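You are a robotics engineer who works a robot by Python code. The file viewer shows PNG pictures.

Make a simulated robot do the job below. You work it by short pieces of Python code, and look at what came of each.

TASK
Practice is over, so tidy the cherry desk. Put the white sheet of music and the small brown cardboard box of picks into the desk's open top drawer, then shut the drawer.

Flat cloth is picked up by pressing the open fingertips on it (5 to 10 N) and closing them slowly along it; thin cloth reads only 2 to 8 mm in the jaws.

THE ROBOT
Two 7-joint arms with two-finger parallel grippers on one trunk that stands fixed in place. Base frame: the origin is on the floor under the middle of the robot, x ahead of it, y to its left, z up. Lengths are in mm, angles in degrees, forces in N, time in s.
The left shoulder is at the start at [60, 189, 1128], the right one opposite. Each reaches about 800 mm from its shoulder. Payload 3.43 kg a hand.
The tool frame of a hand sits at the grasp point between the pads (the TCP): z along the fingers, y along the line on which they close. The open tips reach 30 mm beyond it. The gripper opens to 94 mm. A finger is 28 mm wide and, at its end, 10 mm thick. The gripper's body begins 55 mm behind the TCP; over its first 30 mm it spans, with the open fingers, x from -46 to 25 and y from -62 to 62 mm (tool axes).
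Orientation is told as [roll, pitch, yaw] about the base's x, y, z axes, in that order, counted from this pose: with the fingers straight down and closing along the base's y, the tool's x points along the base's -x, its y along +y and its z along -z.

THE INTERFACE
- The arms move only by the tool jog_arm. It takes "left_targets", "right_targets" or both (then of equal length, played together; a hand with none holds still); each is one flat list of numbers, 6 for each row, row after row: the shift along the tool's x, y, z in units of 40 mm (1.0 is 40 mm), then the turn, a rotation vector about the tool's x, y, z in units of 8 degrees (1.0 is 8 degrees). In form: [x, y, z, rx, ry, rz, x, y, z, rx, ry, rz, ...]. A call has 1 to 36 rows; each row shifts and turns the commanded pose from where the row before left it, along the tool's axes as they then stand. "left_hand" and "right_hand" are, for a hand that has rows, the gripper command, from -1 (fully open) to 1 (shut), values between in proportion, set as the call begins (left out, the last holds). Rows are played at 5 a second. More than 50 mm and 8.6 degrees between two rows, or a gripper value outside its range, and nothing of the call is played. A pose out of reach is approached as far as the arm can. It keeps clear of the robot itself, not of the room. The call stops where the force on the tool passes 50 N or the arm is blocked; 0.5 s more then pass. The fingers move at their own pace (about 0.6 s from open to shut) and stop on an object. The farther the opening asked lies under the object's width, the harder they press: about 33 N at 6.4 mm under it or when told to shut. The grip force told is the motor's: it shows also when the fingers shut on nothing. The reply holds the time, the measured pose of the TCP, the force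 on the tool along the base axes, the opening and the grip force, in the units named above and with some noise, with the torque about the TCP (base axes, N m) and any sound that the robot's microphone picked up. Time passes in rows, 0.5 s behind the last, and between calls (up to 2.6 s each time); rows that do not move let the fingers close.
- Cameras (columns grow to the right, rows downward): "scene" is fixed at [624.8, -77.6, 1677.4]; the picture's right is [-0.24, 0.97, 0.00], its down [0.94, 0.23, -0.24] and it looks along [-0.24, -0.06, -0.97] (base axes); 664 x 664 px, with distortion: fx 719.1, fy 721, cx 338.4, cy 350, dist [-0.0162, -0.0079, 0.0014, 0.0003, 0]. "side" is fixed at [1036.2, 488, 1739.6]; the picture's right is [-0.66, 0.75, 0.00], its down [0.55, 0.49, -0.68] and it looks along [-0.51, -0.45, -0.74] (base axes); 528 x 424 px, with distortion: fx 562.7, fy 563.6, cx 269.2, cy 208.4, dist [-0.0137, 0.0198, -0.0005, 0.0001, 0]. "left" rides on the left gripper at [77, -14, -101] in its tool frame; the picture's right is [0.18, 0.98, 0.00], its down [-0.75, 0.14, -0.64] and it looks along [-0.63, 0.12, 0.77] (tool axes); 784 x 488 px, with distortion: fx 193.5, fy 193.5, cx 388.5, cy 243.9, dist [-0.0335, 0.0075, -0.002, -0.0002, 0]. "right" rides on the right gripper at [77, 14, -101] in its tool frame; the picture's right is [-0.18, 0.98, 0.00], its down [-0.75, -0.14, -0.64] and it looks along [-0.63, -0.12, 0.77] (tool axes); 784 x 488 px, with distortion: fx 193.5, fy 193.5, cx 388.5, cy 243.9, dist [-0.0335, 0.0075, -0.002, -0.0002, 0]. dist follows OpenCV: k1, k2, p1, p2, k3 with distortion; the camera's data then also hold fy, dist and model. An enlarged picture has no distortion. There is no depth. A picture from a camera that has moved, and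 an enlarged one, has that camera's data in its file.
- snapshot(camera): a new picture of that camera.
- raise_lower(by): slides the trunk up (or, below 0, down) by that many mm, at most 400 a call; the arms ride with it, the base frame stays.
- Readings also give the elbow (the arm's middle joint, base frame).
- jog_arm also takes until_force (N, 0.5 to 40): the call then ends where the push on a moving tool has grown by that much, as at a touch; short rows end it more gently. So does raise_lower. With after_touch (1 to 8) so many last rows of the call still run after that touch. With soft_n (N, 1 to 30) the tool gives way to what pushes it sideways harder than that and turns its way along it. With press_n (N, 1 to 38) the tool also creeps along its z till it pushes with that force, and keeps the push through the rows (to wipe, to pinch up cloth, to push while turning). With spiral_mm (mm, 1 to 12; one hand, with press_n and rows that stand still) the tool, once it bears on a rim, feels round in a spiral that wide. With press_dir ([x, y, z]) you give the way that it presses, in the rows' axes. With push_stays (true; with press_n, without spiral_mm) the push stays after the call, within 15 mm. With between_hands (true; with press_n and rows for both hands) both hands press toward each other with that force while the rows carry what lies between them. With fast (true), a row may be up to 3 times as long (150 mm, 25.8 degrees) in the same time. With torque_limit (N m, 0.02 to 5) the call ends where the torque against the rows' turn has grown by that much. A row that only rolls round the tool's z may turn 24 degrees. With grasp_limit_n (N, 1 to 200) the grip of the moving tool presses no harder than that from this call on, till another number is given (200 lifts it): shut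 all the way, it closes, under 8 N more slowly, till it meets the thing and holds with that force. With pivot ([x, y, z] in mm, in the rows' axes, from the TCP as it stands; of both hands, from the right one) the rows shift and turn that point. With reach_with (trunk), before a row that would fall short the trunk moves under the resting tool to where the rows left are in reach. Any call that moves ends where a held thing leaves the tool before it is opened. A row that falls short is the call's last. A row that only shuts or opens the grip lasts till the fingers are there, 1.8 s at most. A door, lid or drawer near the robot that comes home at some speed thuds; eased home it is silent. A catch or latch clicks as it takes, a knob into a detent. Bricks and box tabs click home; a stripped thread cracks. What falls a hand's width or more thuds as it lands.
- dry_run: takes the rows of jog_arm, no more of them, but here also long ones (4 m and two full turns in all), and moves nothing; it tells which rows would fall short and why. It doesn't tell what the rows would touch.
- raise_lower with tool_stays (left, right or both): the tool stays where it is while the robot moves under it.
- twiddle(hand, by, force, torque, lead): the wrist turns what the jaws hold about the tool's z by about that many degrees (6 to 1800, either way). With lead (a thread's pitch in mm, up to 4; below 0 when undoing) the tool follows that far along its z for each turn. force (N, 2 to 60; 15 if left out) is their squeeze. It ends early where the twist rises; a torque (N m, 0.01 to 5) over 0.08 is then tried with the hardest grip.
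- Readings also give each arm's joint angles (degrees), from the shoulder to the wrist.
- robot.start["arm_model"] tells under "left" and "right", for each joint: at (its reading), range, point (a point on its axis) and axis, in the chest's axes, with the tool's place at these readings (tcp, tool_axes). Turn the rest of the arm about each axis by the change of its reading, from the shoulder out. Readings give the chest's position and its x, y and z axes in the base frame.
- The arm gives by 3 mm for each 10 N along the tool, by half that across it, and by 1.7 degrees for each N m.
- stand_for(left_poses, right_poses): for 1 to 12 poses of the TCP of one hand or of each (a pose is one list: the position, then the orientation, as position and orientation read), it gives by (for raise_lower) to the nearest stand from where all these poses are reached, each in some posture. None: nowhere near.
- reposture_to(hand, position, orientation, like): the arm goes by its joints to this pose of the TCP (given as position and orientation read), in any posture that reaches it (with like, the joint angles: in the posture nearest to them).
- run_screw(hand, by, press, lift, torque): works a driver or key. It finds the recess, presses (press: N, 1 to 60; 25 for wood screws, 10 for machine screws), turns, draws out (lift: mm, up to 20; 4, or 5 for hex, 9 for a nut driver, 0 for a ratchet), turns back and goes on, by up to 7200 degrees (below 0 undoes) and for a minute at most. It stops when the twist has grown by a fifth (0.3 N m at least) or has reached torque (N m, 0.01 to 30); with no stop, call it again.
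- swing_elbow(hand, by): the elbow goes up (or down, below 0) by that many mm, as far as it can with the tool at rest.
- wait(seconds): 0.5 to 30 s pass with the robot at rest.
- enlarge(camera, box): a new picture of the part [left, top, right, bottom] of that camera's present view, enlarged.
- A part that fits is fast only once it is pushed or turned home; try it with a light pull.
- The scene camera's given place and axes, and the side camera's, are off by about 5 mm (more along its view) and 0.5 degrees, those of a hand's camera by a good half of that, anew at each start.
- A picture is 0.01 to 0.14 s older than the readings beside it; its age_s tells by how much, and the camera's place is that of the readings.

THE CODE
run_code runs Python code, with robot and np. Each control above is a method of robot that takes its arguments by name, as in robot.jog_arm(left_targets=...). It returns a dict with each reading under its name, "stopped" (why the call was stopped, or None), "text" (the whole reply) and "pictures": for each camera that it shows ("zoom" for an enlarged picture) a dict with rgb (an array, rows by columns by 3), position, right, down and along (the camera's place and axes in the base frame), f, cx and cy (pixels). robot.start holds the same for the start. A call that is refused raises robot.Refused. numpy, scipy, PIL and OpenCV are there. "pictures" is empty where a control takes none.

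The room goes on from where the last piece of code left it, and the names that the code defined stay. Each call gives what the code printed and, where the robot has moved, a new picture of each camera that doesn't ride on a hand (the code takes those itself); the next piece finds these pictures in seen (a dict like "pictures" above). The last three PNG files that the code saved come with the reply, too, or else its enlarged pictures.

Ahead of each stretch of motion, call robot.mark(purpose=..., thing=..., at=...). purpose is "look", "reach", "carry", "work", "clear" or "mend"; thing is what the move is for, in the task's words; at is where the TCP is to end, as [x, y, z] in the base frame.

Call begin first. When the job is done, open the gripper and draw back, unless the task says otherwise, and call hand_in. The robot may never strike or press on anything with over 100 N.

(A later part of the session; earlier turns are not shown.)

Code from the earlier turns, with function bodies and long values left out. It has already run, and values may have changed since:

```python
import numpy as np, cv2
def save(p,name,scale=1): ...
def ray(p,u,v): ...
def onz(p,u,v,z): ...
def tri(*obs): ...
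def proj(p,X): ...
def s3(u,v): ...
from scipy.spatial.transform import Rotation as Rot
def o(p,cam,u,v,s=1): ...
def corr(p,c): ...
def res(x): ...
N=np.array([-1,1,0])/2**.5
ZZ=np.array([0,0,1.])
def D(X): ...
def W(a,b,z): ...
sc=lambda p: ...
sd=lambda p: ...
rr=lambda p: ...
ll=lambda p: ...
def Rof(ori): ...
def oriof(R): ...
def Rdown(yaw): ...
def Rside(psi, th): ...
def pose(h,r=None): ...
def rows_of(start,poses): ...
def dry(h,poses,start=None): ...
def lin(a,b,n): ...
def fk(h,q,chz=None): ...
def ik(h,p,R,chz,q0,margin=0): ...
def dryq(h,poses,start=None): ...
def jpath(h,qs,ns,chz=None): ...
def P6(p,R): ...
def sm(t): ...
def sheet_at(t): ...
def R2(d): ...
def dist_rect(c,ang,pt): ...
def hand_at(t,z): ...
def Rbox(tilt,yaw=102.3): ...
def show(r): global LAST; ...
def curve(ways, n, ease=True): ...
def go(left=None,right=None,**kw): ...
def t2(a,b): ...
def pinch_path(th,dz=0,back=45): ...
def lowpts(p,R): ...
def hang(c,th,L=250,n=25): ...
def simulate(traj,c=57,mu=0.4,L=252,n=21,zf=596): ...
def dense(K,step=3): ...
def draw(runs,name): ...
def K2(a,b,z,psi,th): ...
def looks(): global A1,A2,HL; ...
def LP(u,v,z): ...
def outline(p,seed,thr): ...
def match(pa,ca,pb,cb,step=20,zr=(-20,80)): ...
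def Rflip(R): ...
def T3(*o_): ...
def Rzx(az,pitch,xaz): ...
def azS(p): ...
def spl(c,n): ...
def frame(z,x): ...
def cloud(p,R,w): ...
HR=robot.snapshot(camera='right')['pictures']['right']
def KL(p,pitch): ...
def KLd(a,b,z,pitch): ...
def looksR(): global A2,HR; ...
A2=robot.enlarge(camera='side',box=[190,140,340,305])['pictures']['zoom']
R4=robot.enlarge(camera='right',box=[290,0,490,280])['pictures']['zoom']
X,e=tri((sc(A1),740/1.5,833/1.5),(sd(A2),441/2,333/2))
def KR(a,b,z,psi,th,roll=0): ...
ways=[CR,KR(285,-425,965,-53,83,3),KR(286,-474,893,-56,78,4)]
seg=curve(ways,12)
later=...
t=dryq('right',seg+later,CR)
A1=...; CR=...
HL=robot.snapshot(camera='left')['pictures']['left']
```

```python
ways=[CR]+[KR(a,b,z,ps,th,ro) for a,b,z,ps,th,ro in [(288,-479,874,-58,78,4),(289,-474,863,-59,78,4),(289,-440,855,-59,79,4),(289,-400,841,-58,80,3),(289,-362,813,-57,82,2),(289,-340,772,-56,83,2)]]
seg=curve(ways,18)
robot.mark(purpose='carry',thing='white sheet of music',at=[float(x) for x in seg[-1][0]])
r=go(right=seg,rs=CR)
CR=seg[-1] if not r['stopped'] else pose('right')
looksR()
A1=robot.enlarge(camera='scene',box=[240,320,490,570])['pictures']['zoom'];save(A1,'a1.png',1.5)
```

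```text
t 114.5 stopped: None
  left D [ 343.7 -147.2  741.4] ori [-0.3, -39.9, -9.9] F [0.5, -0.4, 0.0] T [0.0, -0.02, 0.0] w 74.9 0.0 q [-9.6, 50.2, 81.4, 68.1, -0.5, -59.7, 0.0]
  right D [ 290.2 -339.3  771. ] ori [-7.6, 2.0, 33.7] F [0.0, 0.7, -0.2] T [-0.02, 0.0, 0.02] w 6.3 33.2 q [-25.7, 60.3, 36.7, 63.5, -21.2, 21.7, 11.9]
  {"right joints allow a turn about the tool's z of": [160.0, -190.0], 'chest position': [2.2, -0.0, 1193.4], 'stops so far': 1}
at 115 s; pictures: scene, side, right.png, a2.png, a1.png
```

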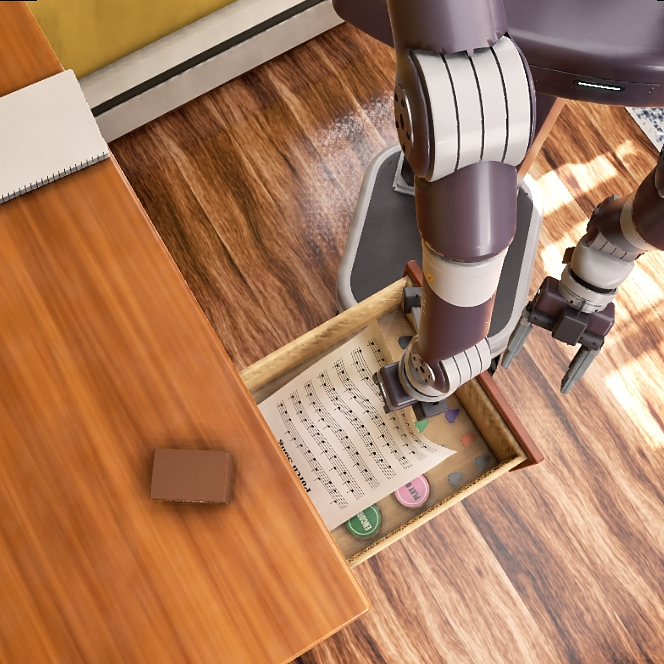

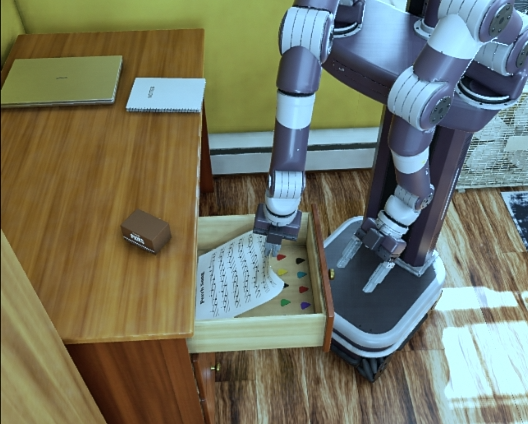

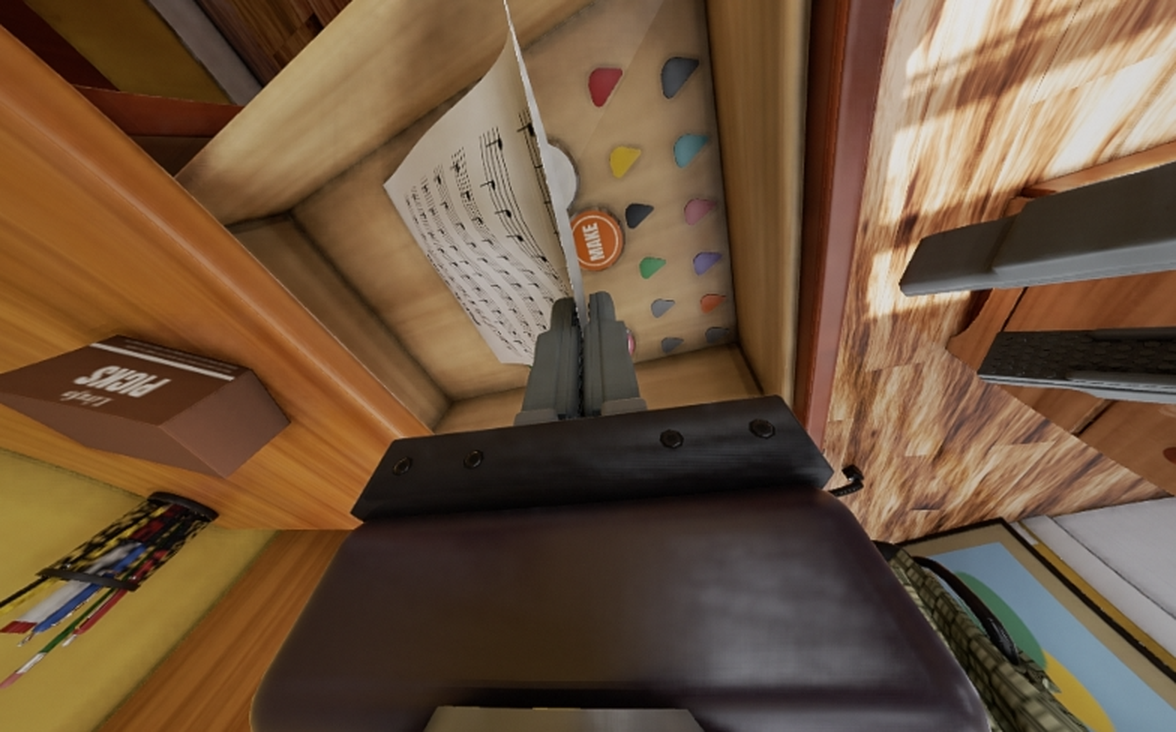

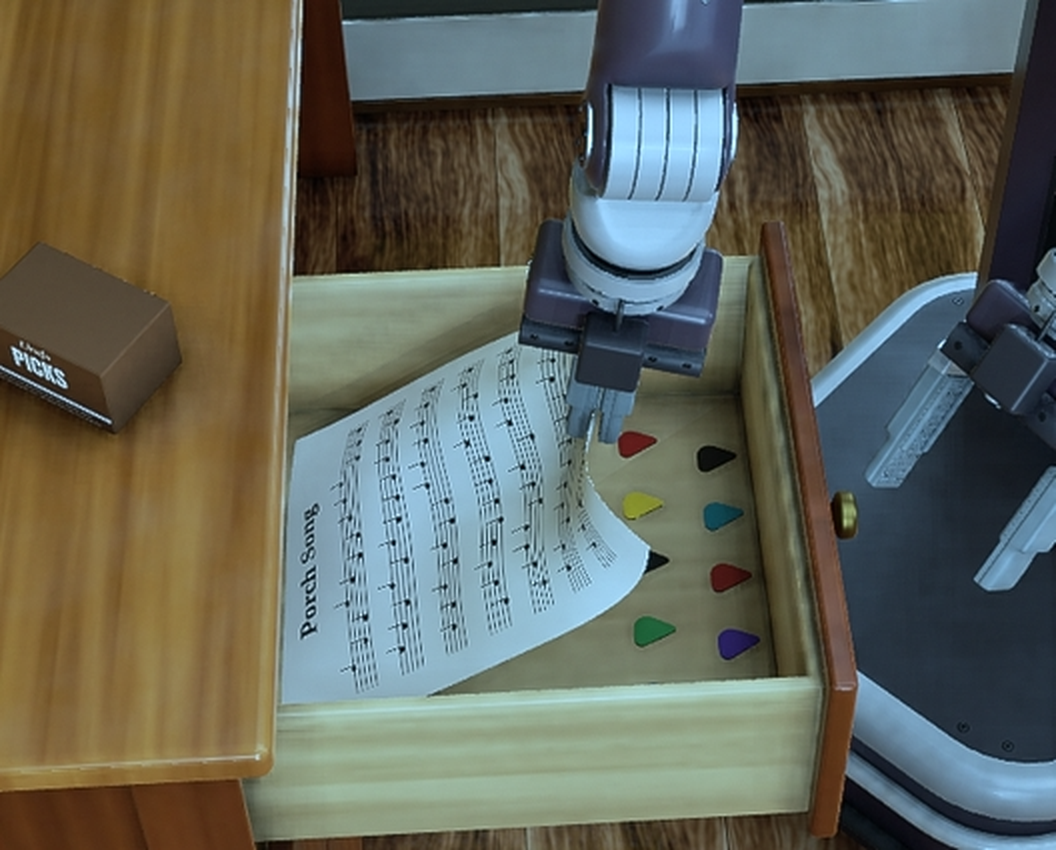

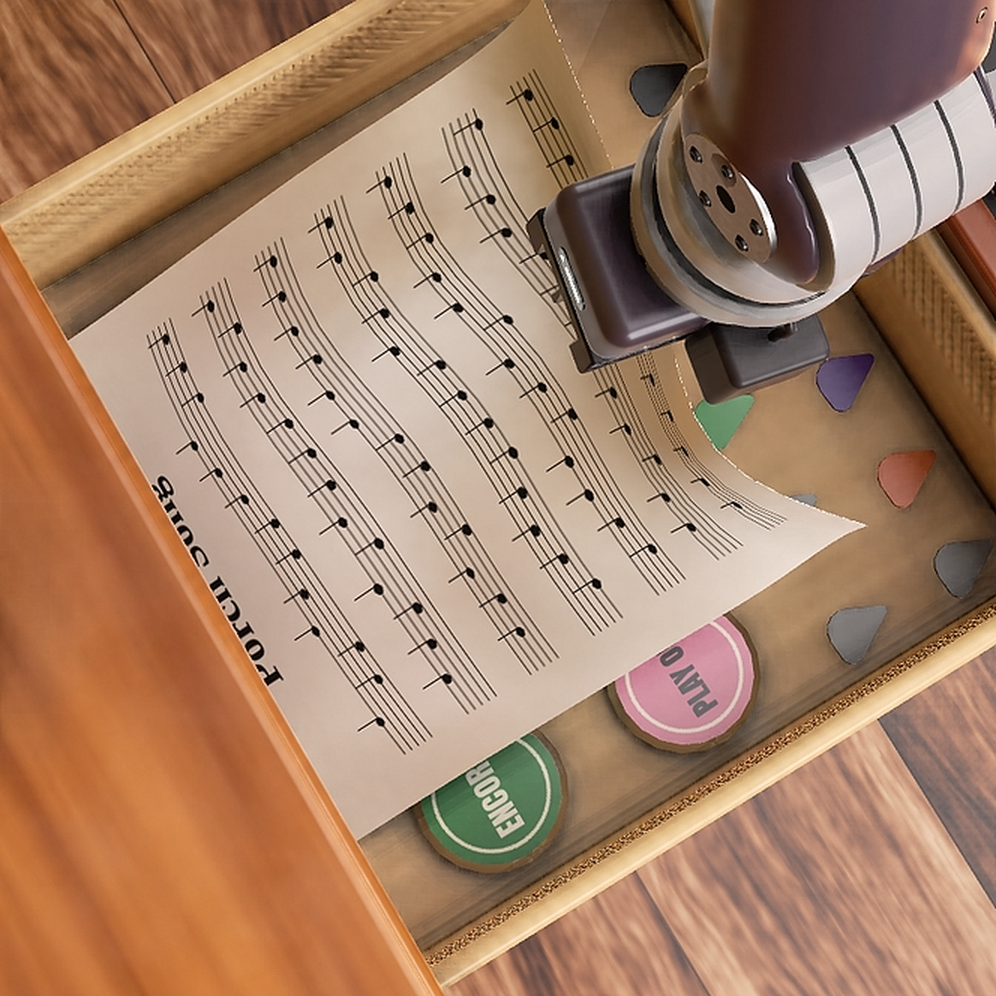

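```python
def RP(u,v,z): return D(onz(rr(HR),u/1.5,v/1.5,z))
print('far edge',RP(384,185,594),RP(500,361,594))
ways=[CR]+[KR(a,b,z,ps,th,ro) for a,b,z,ps,th,ro in [(288,-338,730,-57,81,1),(286,-352,690,-58,77,0)]]
seg=curve(ways,10)
t=dryq('right',seg,CR);print(t,lowpts(*seg[-1])[:,1].max())
robot.mark(purpose='carry',thing='white sheet of music',at=[float(x) for x in seg[-1][0]])
r=go(right=seg,rs=CR)
CR=seg[-1] if not r['stopped'] else pose('right')
looksR()
A1=robot.enlarge(camera='scene',box=[240,320,490,570])['pictures']['zoom'];save(A1,'a1.png',1.5)
```

```text
far edge [ 173.3 -518.3  594. ] [ 384.7 -521.6  594. ]
every row is in reach -261.2113393987845
t 117.0 stopped: None
  left D [ 343.7 -147.2  741.4] ori [-0.3, -39.9, -9.9] F [-1.1, 0.0, -0.3] T [-0.02, 0.03, 0.01] w 74.9 0.2 q [-9.6, 50.2, 81.4, 68.1, -0.5, -59.7, 0.0]
  right D [ 286.  -352.2  689.7] ori [-13.0, 0.2, 32.1] F [0.4, 0.6, 0.2] T [0.03, -0.01, 0.04] w 6.3 33.1 q [-26.5, 76.9, 37.5, 45.9, -35.9, 22.5, 28.0]
  {"right joints allow a turn about the tool's z of": [160.0, -210.0], 'chest position': [2.2, -0.0, 1193.4], 'stops so far': 1}
at 117 s; pictures: scene, side, right.png, a2.png, a1.png
```

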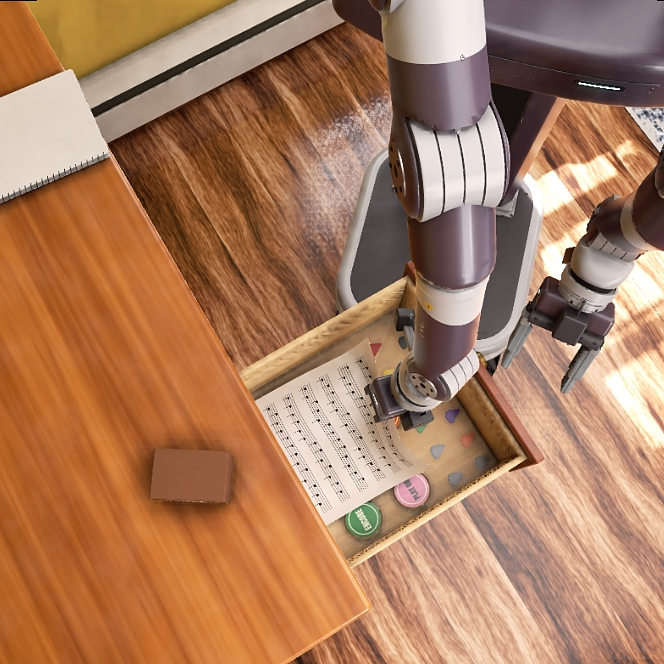

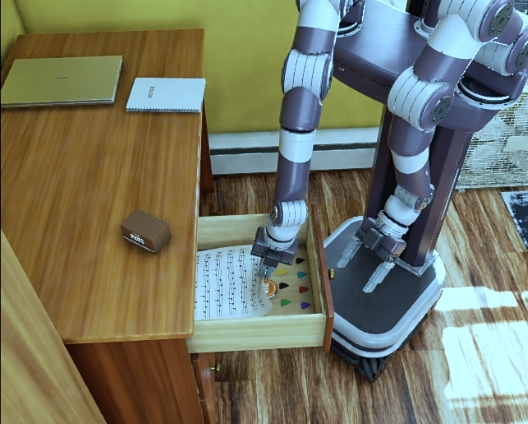

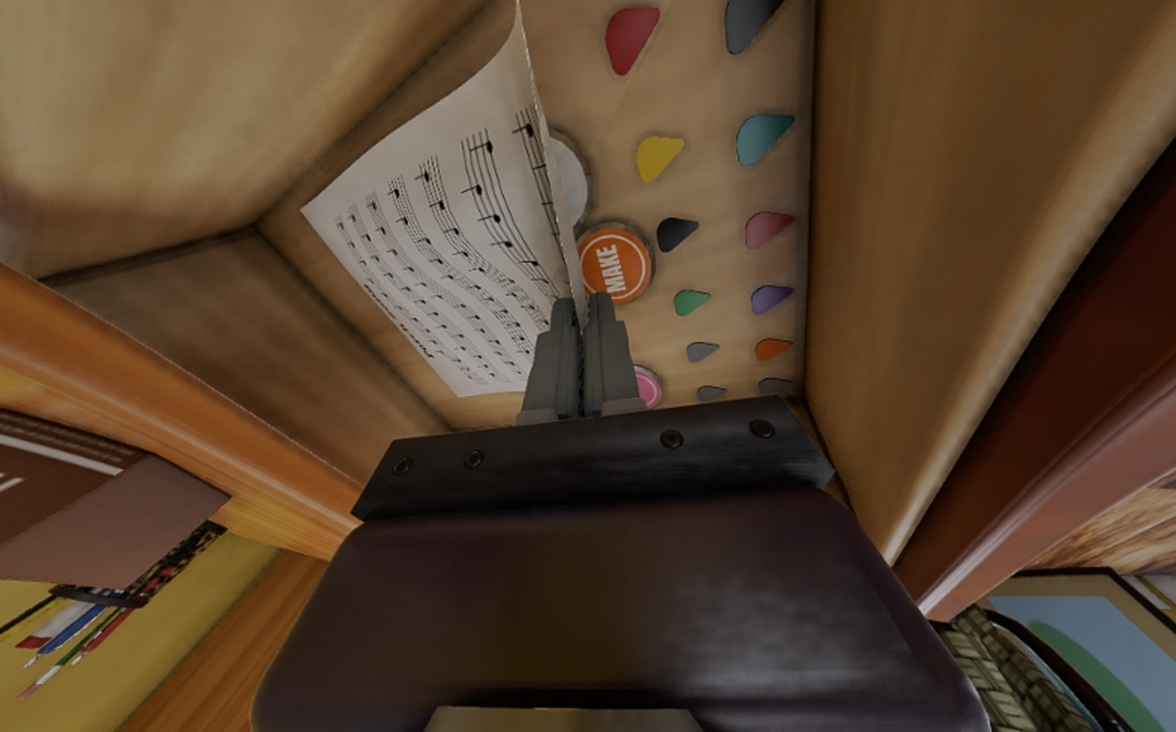

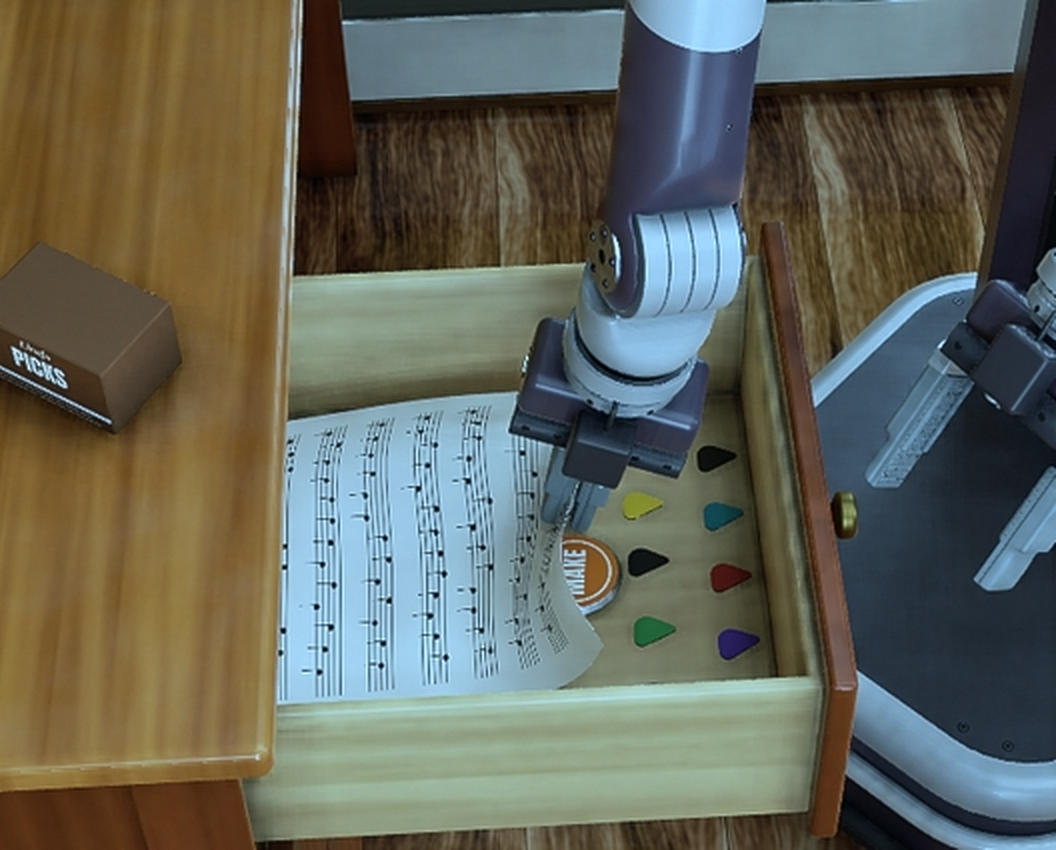

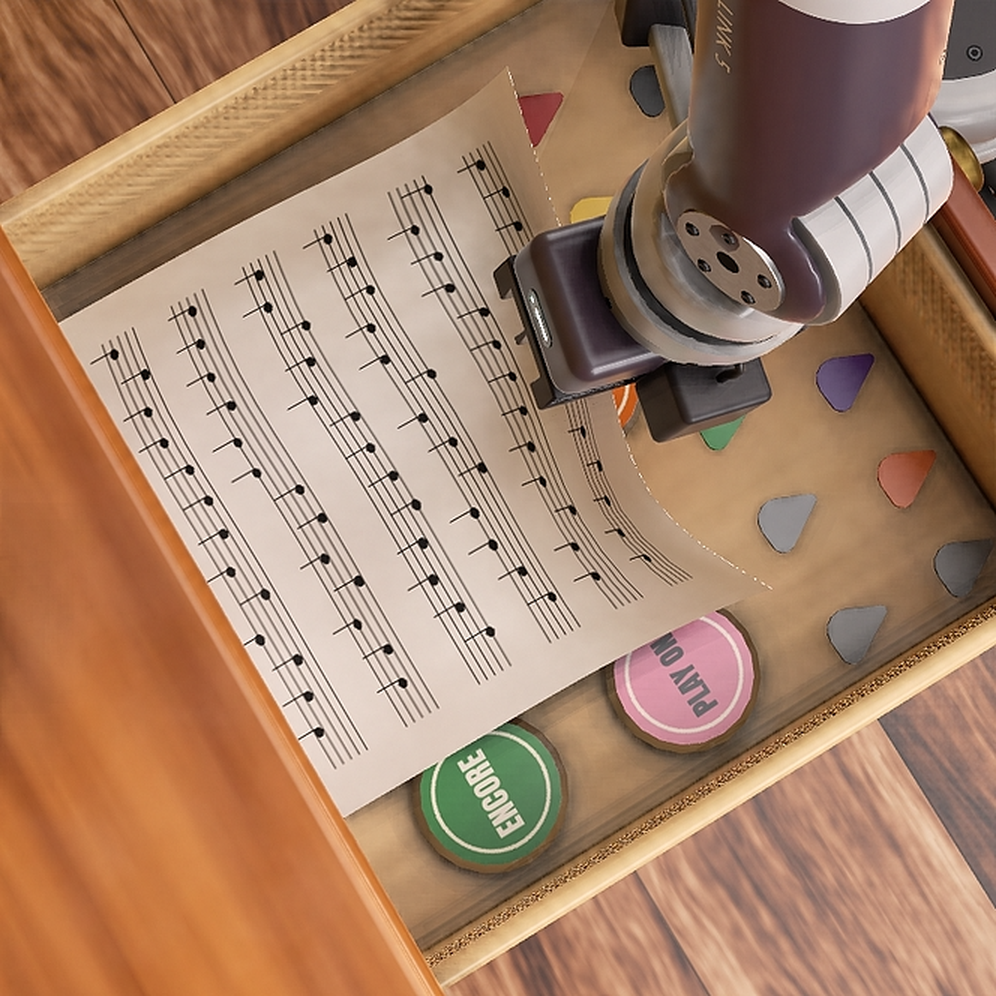

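```python
print('far edge',RP(301,210,594),RP(459,396,594))
robot.mark(purpose='clear',thing='white sheet of music',at=[float(x) for x in CR[0]])
r=go(right=[CR]*4,rs=CR,right_hand=-1)
looksR()
```

```text
far edge [ 163.7 -571.5  594. ] [ 375.9 -578.9  594. ]
t 118.5 stopped: None
  left D [ 343.7 -147.2  741.4] ori [-0.3, -39.9, -9.9] F [0.0, 0.2, 0.2] T [-0.01, 0.04, -0.03] w 74.9 0.0 q [-9.6, 50.2, 81.4, 68.1, -0.5, -59.7, 0.0]
  right D [ 286.1 -351.7  690.2] ori [-12.9, 0.3, 32.1] F [-0.8, 0.1, -0.2] T [-0.01, 0.01, -0.01] w 93.9 0.1 q [-26.6, 76.9, 37.3, 46.0, -35.6, 22.6, 27.7]
  {"right joints allow a turn about the tool's z of": [160.0, -210.0], 'chest position': [2.2, 0.1, 1193.4], 'stops so far': 1}
at 119 s; pictures: scene, side, right.png, a2.png
```

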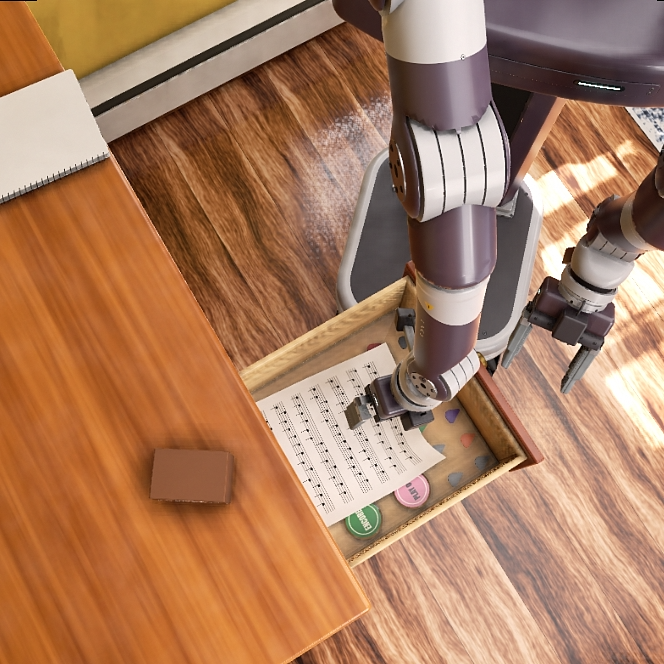

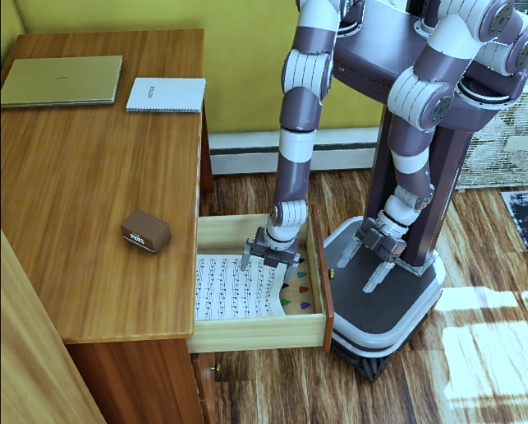

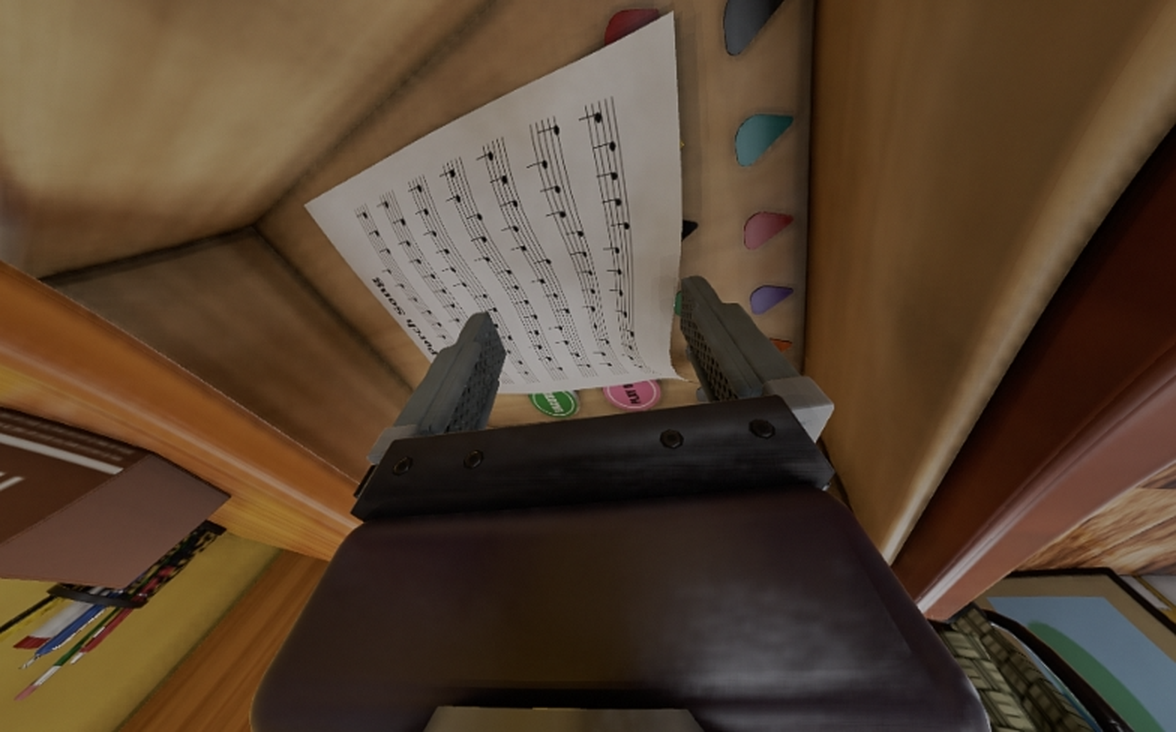

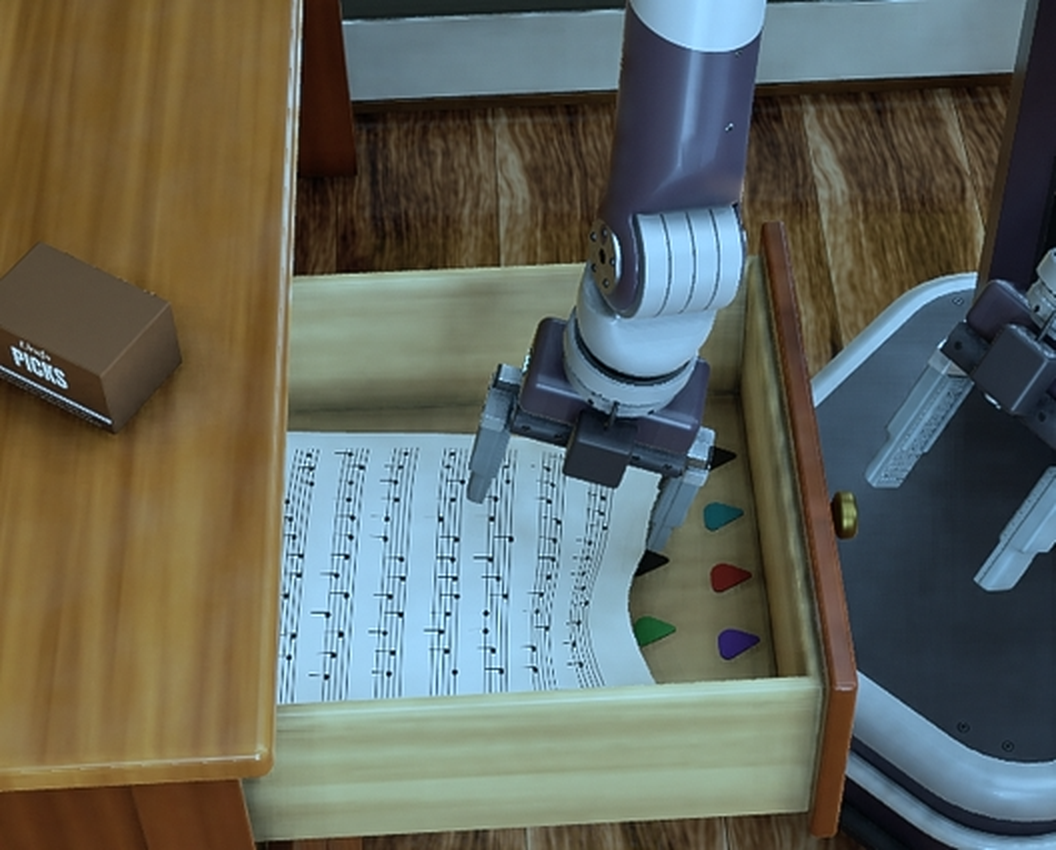

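```python
Qb=Rbox(3,101.6);gb=np.array([611.0,-261.8,800.]);preb=gb-62*Qb[:,2]
ways=[CR,KR(284,-358,760,-52,82),(W(275,-430,840),Rbox(2,62)),(W(255,-560,872),Rbox(4,93)),(preb,Qb)]
seg=curve(ways,15)
t=dryq('right',seg+[(gb,Qb),(gb+ZZ*40,Qb),(W(280,-410,845),Rbox(3,110)),(W(275,-410,640),Rbox(3,110))],CR);print(t)
print([round(float(lowpts(*s)[:,2].min())) for s in seg],[round(float(lowpts(*s)[:,1].min())) for s in seg])
if 'every row' in t:
    robot.mark(purpose='reach',thing='small brown cardboard box of picks',at=[float(x) for x in gb])
    r=go(right=seg,rs=CR)
    CR=seg[-1] if not r['stopped'] else pose('right')
    looksR()
```

```text
every row is in reach
[666, 697, 727, 752, 774, 792, 806, 815, 823, 830, 835, 838, 837, 833, 829] [-416, -417, -421, -430, -447, -469, -492, -512, -533, -556, -587, -620, -654, -686, -704]
t 122.1 stopped: None
  left D [ 343.2 -147.4  741.5] ori [-0.3, -39.9, -10.0] F [0.1, 0.4, -0.4] T [-0.03, -0.02, 0.01] w 74.9 0.1 q [-9.6, 50.2, 81.5, 68.1, -0.5, -59.8, 0.0]
  right D [ 244.2 -613.8  860.7] ori [-2.6, 0.1, 101.8] F [0.6, 0.5, 0.5] T [-0.02, -0.01, 0.01] w 93.9 0.1 q [7.9, 74.4, 9.3, 47.6, 1.2, 46.0, -110.4]
  {"right joints allow a turn about the tool's z of": [280.0, -60.0], 'chest position': [2.5, -0.8, 1193.4], 'stops so far': 1}
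at 122 s; pictures: scene, side, right.png, a2.png
```

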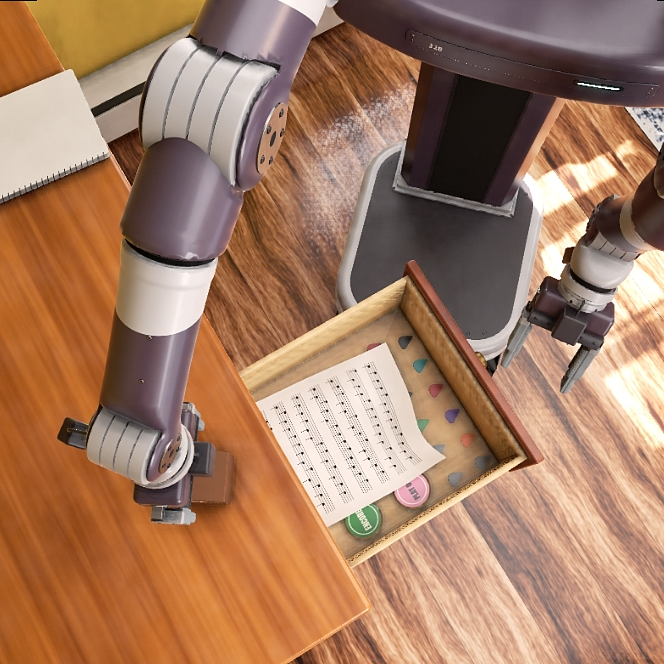

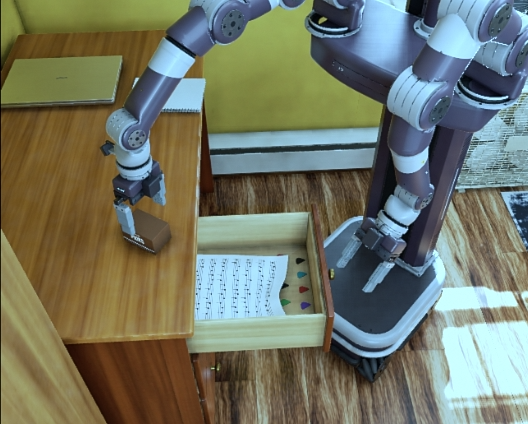

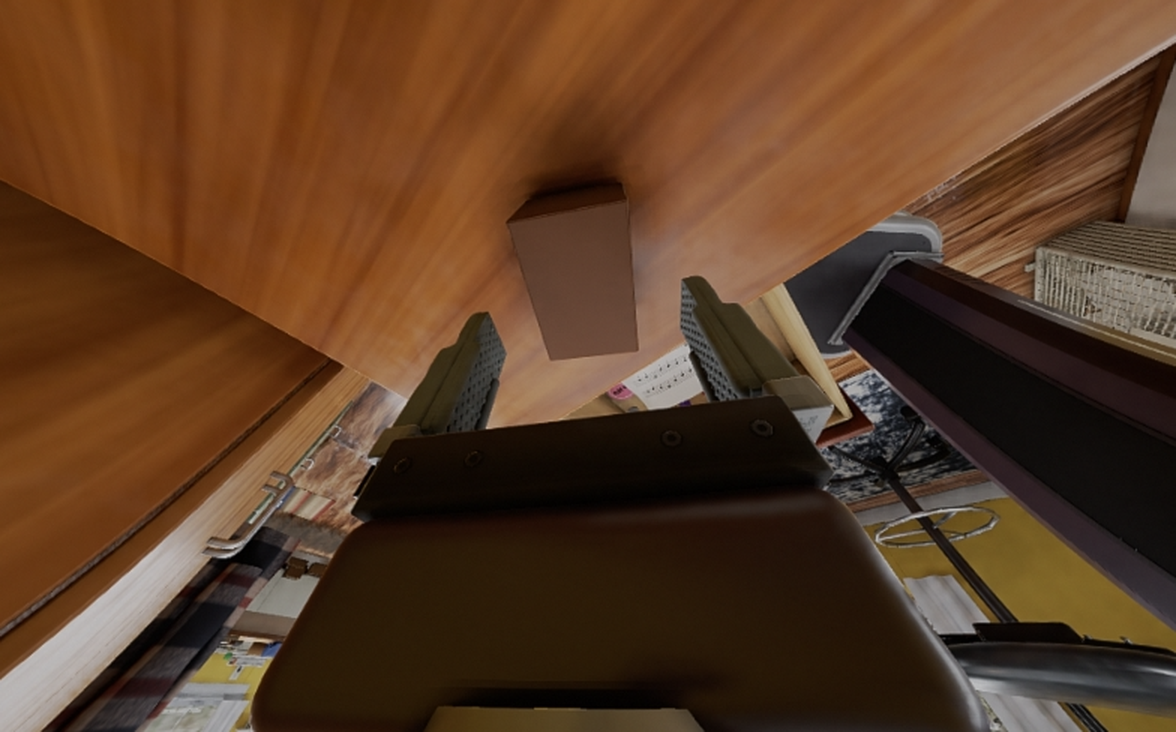

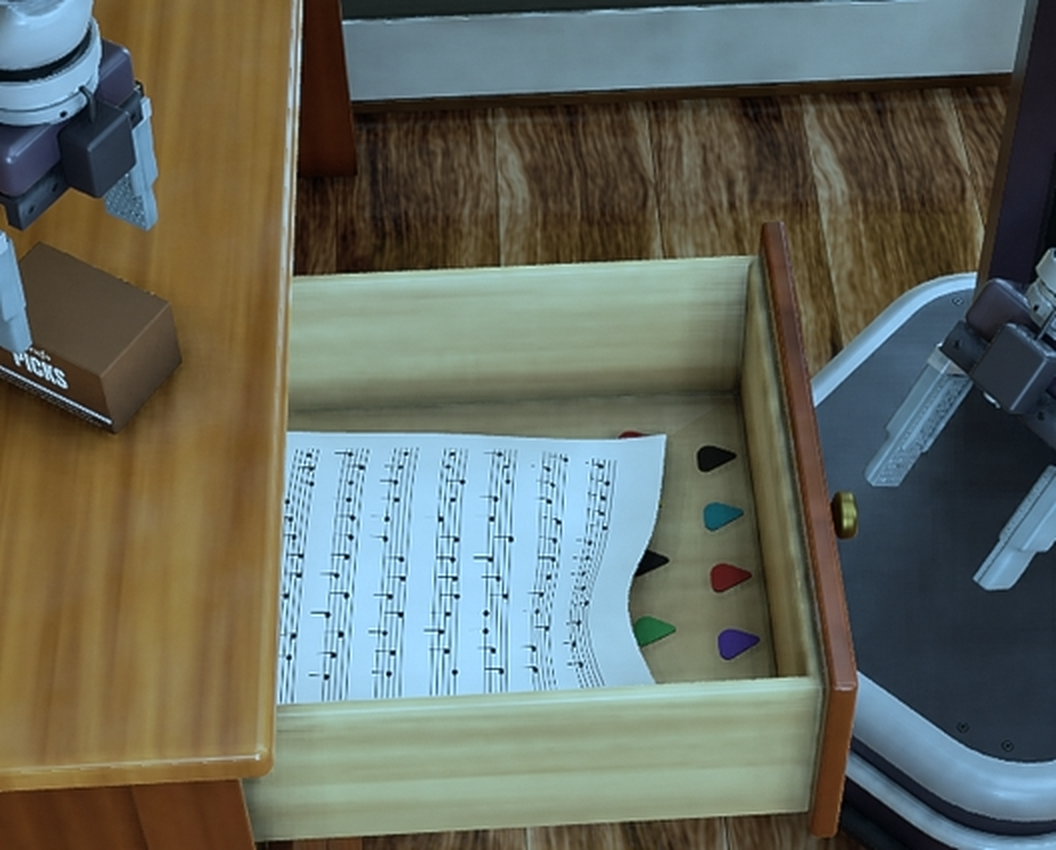

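```python
C4=np.array([onz(HR,u/1.5,v/1.5,809) for u,v in [(507,222),(628,199),(638,350),(550,360)]]);print(C4.mean(0),[np.linalg.norm(C4[i]-C4[i-1]).round(1) for i in range(4)])
gb=np.array([*(0.5*(C4.mean(0)[:2]+gb[:2])),805.])
robot.mark(purpose='reach',thing='small brown cardboard box of picks',at=[float(x) for x in gb])
r=go(right=curve([CR,(gb,Qb)],5),rs=CR)
CR=(gb,Qb) if not r['stopped'] else pose('right')
if not r['stopped']:
    r=go(right=[CR]*5,rs=CR,right_hand=1,grasp_limit_n=14)
looksR()
```

```text
[ 610.2 -265.1  809. ] [np.float64(89.0), np.float64(59.7), np.float64(89.0), np.float64(59.8)]
t 124.2 stopped: None
  left D [ 343.2 -147.6  741.5] ori [-0.3, -39.9, -10.0] F [-0.3, 0.9, 1.8] T [0.02, 0.01, 0.0] w 74.9 0.0 q [-9.6, 50.2, 81.4, 68.1, -0.5, -59.8, 0.0]
  right D [ 246.1 -617.9  804.7] ori [-2.7, 0.2, 101.7] F [0.2, -0.1, 0.5] T [0.01, 0.0, 0.01] w 93.9 0.1 q [7.9, 86.9, 5.9, 37.7, 1.1, 46.7, -110.4]
  {"right joints allow a turn about the tool's z of": [280.0, -60.0], 'chest position': [3.5, -0.2, 1193.2], 'stops so far': 1}
t 127.0 stopped: None
  left D [ 343.4 -148.4  740.9] ori [-0.3, -39.9, -10.0] F [-0.3, 0.4, 0.0] T [-0.02, 0.04, -0.01] w 74.9 0.1 q [-9.6, 50.2, 81.5, 68.1, -0.5, -59.8, 0.0]
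  right D [ 245.6 -618.1  805.1] ori [-2.7, 0.0, 101.7] F [0.5, 0.2, -0.1] T [0.01, -0.01, 0.04] w 64.1 12.3 q [8.1, 86.8, 6.0, 37.8, 1.5, 46.8, -110.7]
  {"right joints allow a turn about the tool's z of": [280.0, -60.0], 'chest position': [3.6, -0.2, 1193.2], 'stops so far': 1}
at 127 s; pictures: scene, side, right.png, a2.png
```

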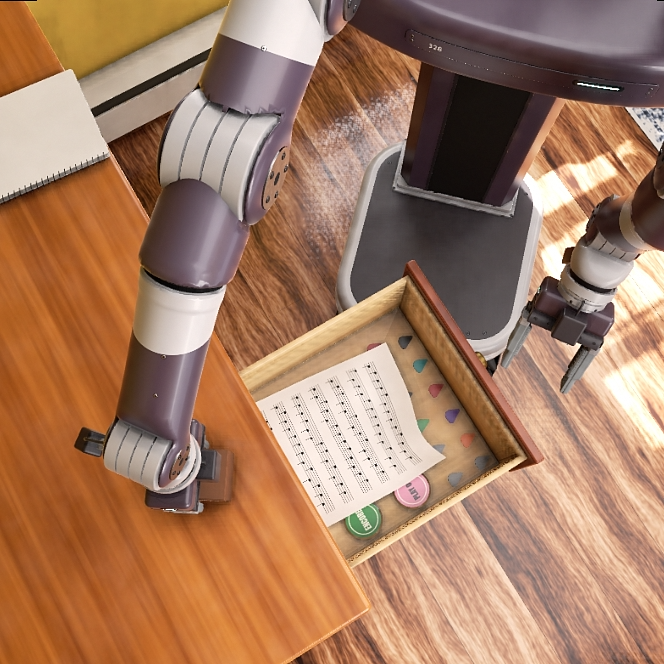

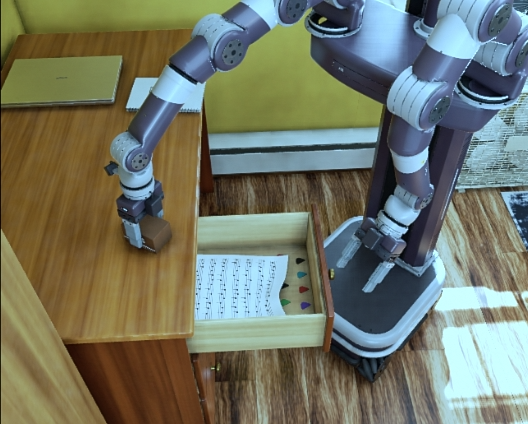

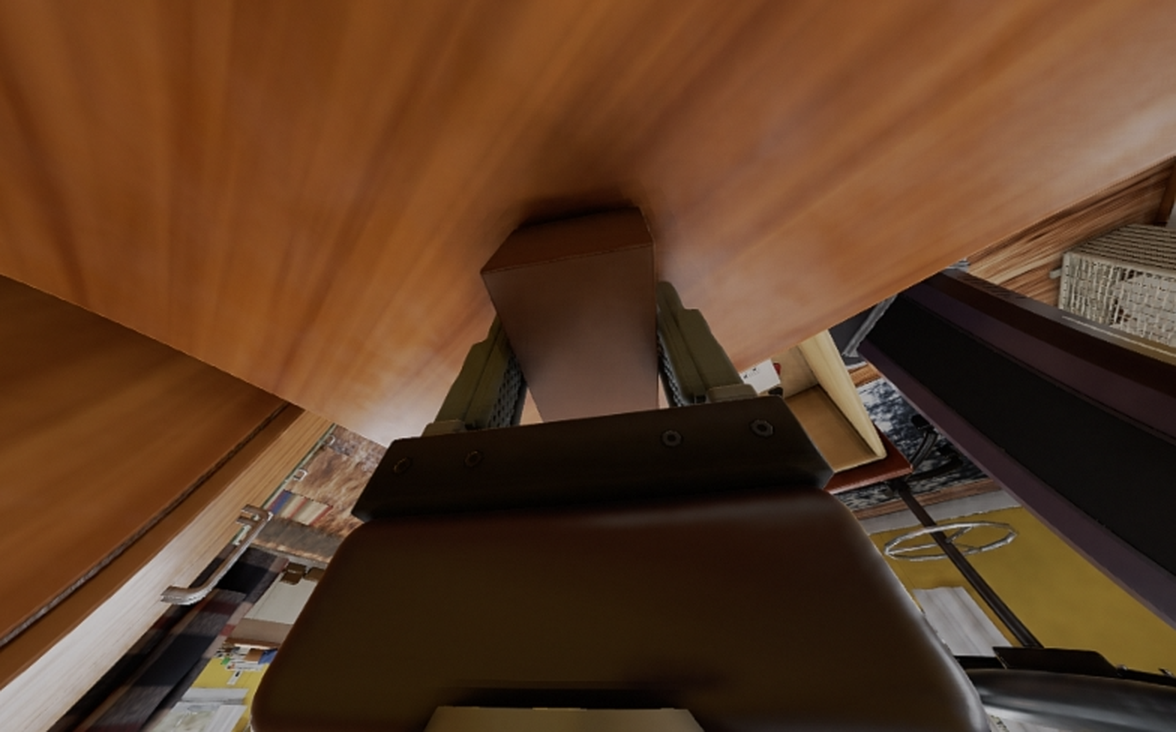

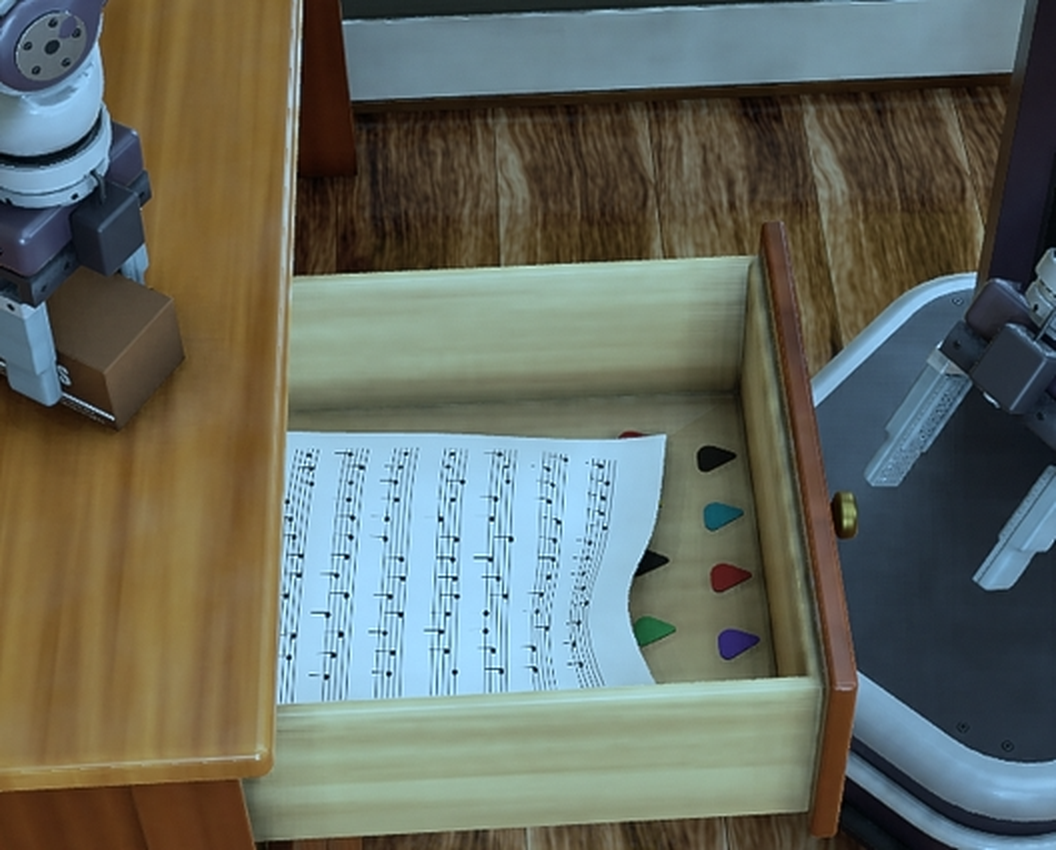

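```python
Qp=Rbox(1,45)
ways=[CR,(gb+ZZ*26-Qb[:,2]*3+N*6,Qb),(W(247,-520,842),Rbox(2,75)),(W(247,-432,815),Rbox(1,50)),(W(246,-428,740),Qp),(W(245,-431,655),Qp)]
seg=curve(ways,18)
t=dryq('right',seg+[(W(245,-431,628),Qp)],CR);print(t)
for s in seg: 
    L=lowpts(*s);print(D(s[0]),end=' ')
if 'every row' in t:
    robot.mark(purpose='carry',thing='small brown cardboard box of picks',at=[float(x) for x in W(245,-431,637)])
    r=go(right=seg,rs=CR)
    CR=seg[-1] if not r['stopped'] else pose('right')
    if not r['stopped']:
        r=go(right=lin(CR,(W(245,-431,627),Qp),9),rs=CR,until_force=3)
        CR=pose('right')
    looksR()
```

```text
every row is in reach
[ 245.4 -615.8  821.4] [ 245.3 -609.2  835. ] [ 245.5 -596.2  837.9] [ 245.9 -578.6  839.9] [ 246.3 -558.5  841.2] [ 246.7 -538.   841.8] [ 247. -519.  842.] [ 247.2 -498.6  840.6] [ 247.4 -475.8  836.8] [ 247.5 -454.6  830.9] [ 247.4 -438.6  823.1] [ 246.9 -431.7  813.5] [ 246.4 -429.4  788.6] [ 246.  -428.1  753.5] [ 245.9 -428.1  722.9] [ 245.6 -428.8  693.4] [ 245.2 -430.   668.3] [ 245. -431.  655.] t 131.0 stopped: None
  left D [ 343.7 -148.1  740.9] ori [-0.3, -39.9, -10.0] F [-0.4, 0.4, 0.3] T [0.04, 0.02, 0.01] w 74.9 0.1 q [-9.6, 50.2, 81.4, 68.1, -0.5, -59.8, 0.0]
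  right D [ 244.9 -430.   655.7] ori [-0.9, 0.0, 45.0] F [0.2, -0.2, 0.3] T [-0.05, -0.04, 0.0] w 64.1 12.1 q [-8.3, 89.7, 22.2, 48.2, -1.9, 19.3, -34.9]
  {"right joints allow a turn about the tool's z of": [200.0, -130.0], 'chest position': [3.3, 0.3, 1193.2], 'stops so far': 1}
t 132.8 stopped: stopped in row 6 (right hand): the force on the tool changed by as much as was asked; the commanded pose now lies on the row's line, as far along as the tool got
  left D [ 343.7 -148.1  740.9] ori [-0.3, -39.9, -10.0] F [-0.2, 0.4, 0.1] T [-0.01, 0.01, -0.04] w 74.9 0.1 q [-9.6, 50.2, 81.4, 68.1, -0.5, -59.8, 0.0]
  right D [ 246.3 -430.4  643.5] ori [-0.9, 0.0, 45.0] F [-0.2, -0.1, 1.0] T [-0.02, 0.03, 0.01] w 64.1 12.3 q [-8.2, 93.5, 20.5, 45.1, -1.8, 20.3, -35.1]
  {"right joints allow a turn about the tool's z of": [200.0, -130.0], 'chest position': [2.6, -0.1, 1194.5], 'stops so far': 1, 'stopped in row 6 (right hand)': "the force on the tool changed by as much as was asked; the commanded pose now lies on the row's line, as far along as the tool got"}
at 133 s; pictures: scene, side, right.png, a2.png
```

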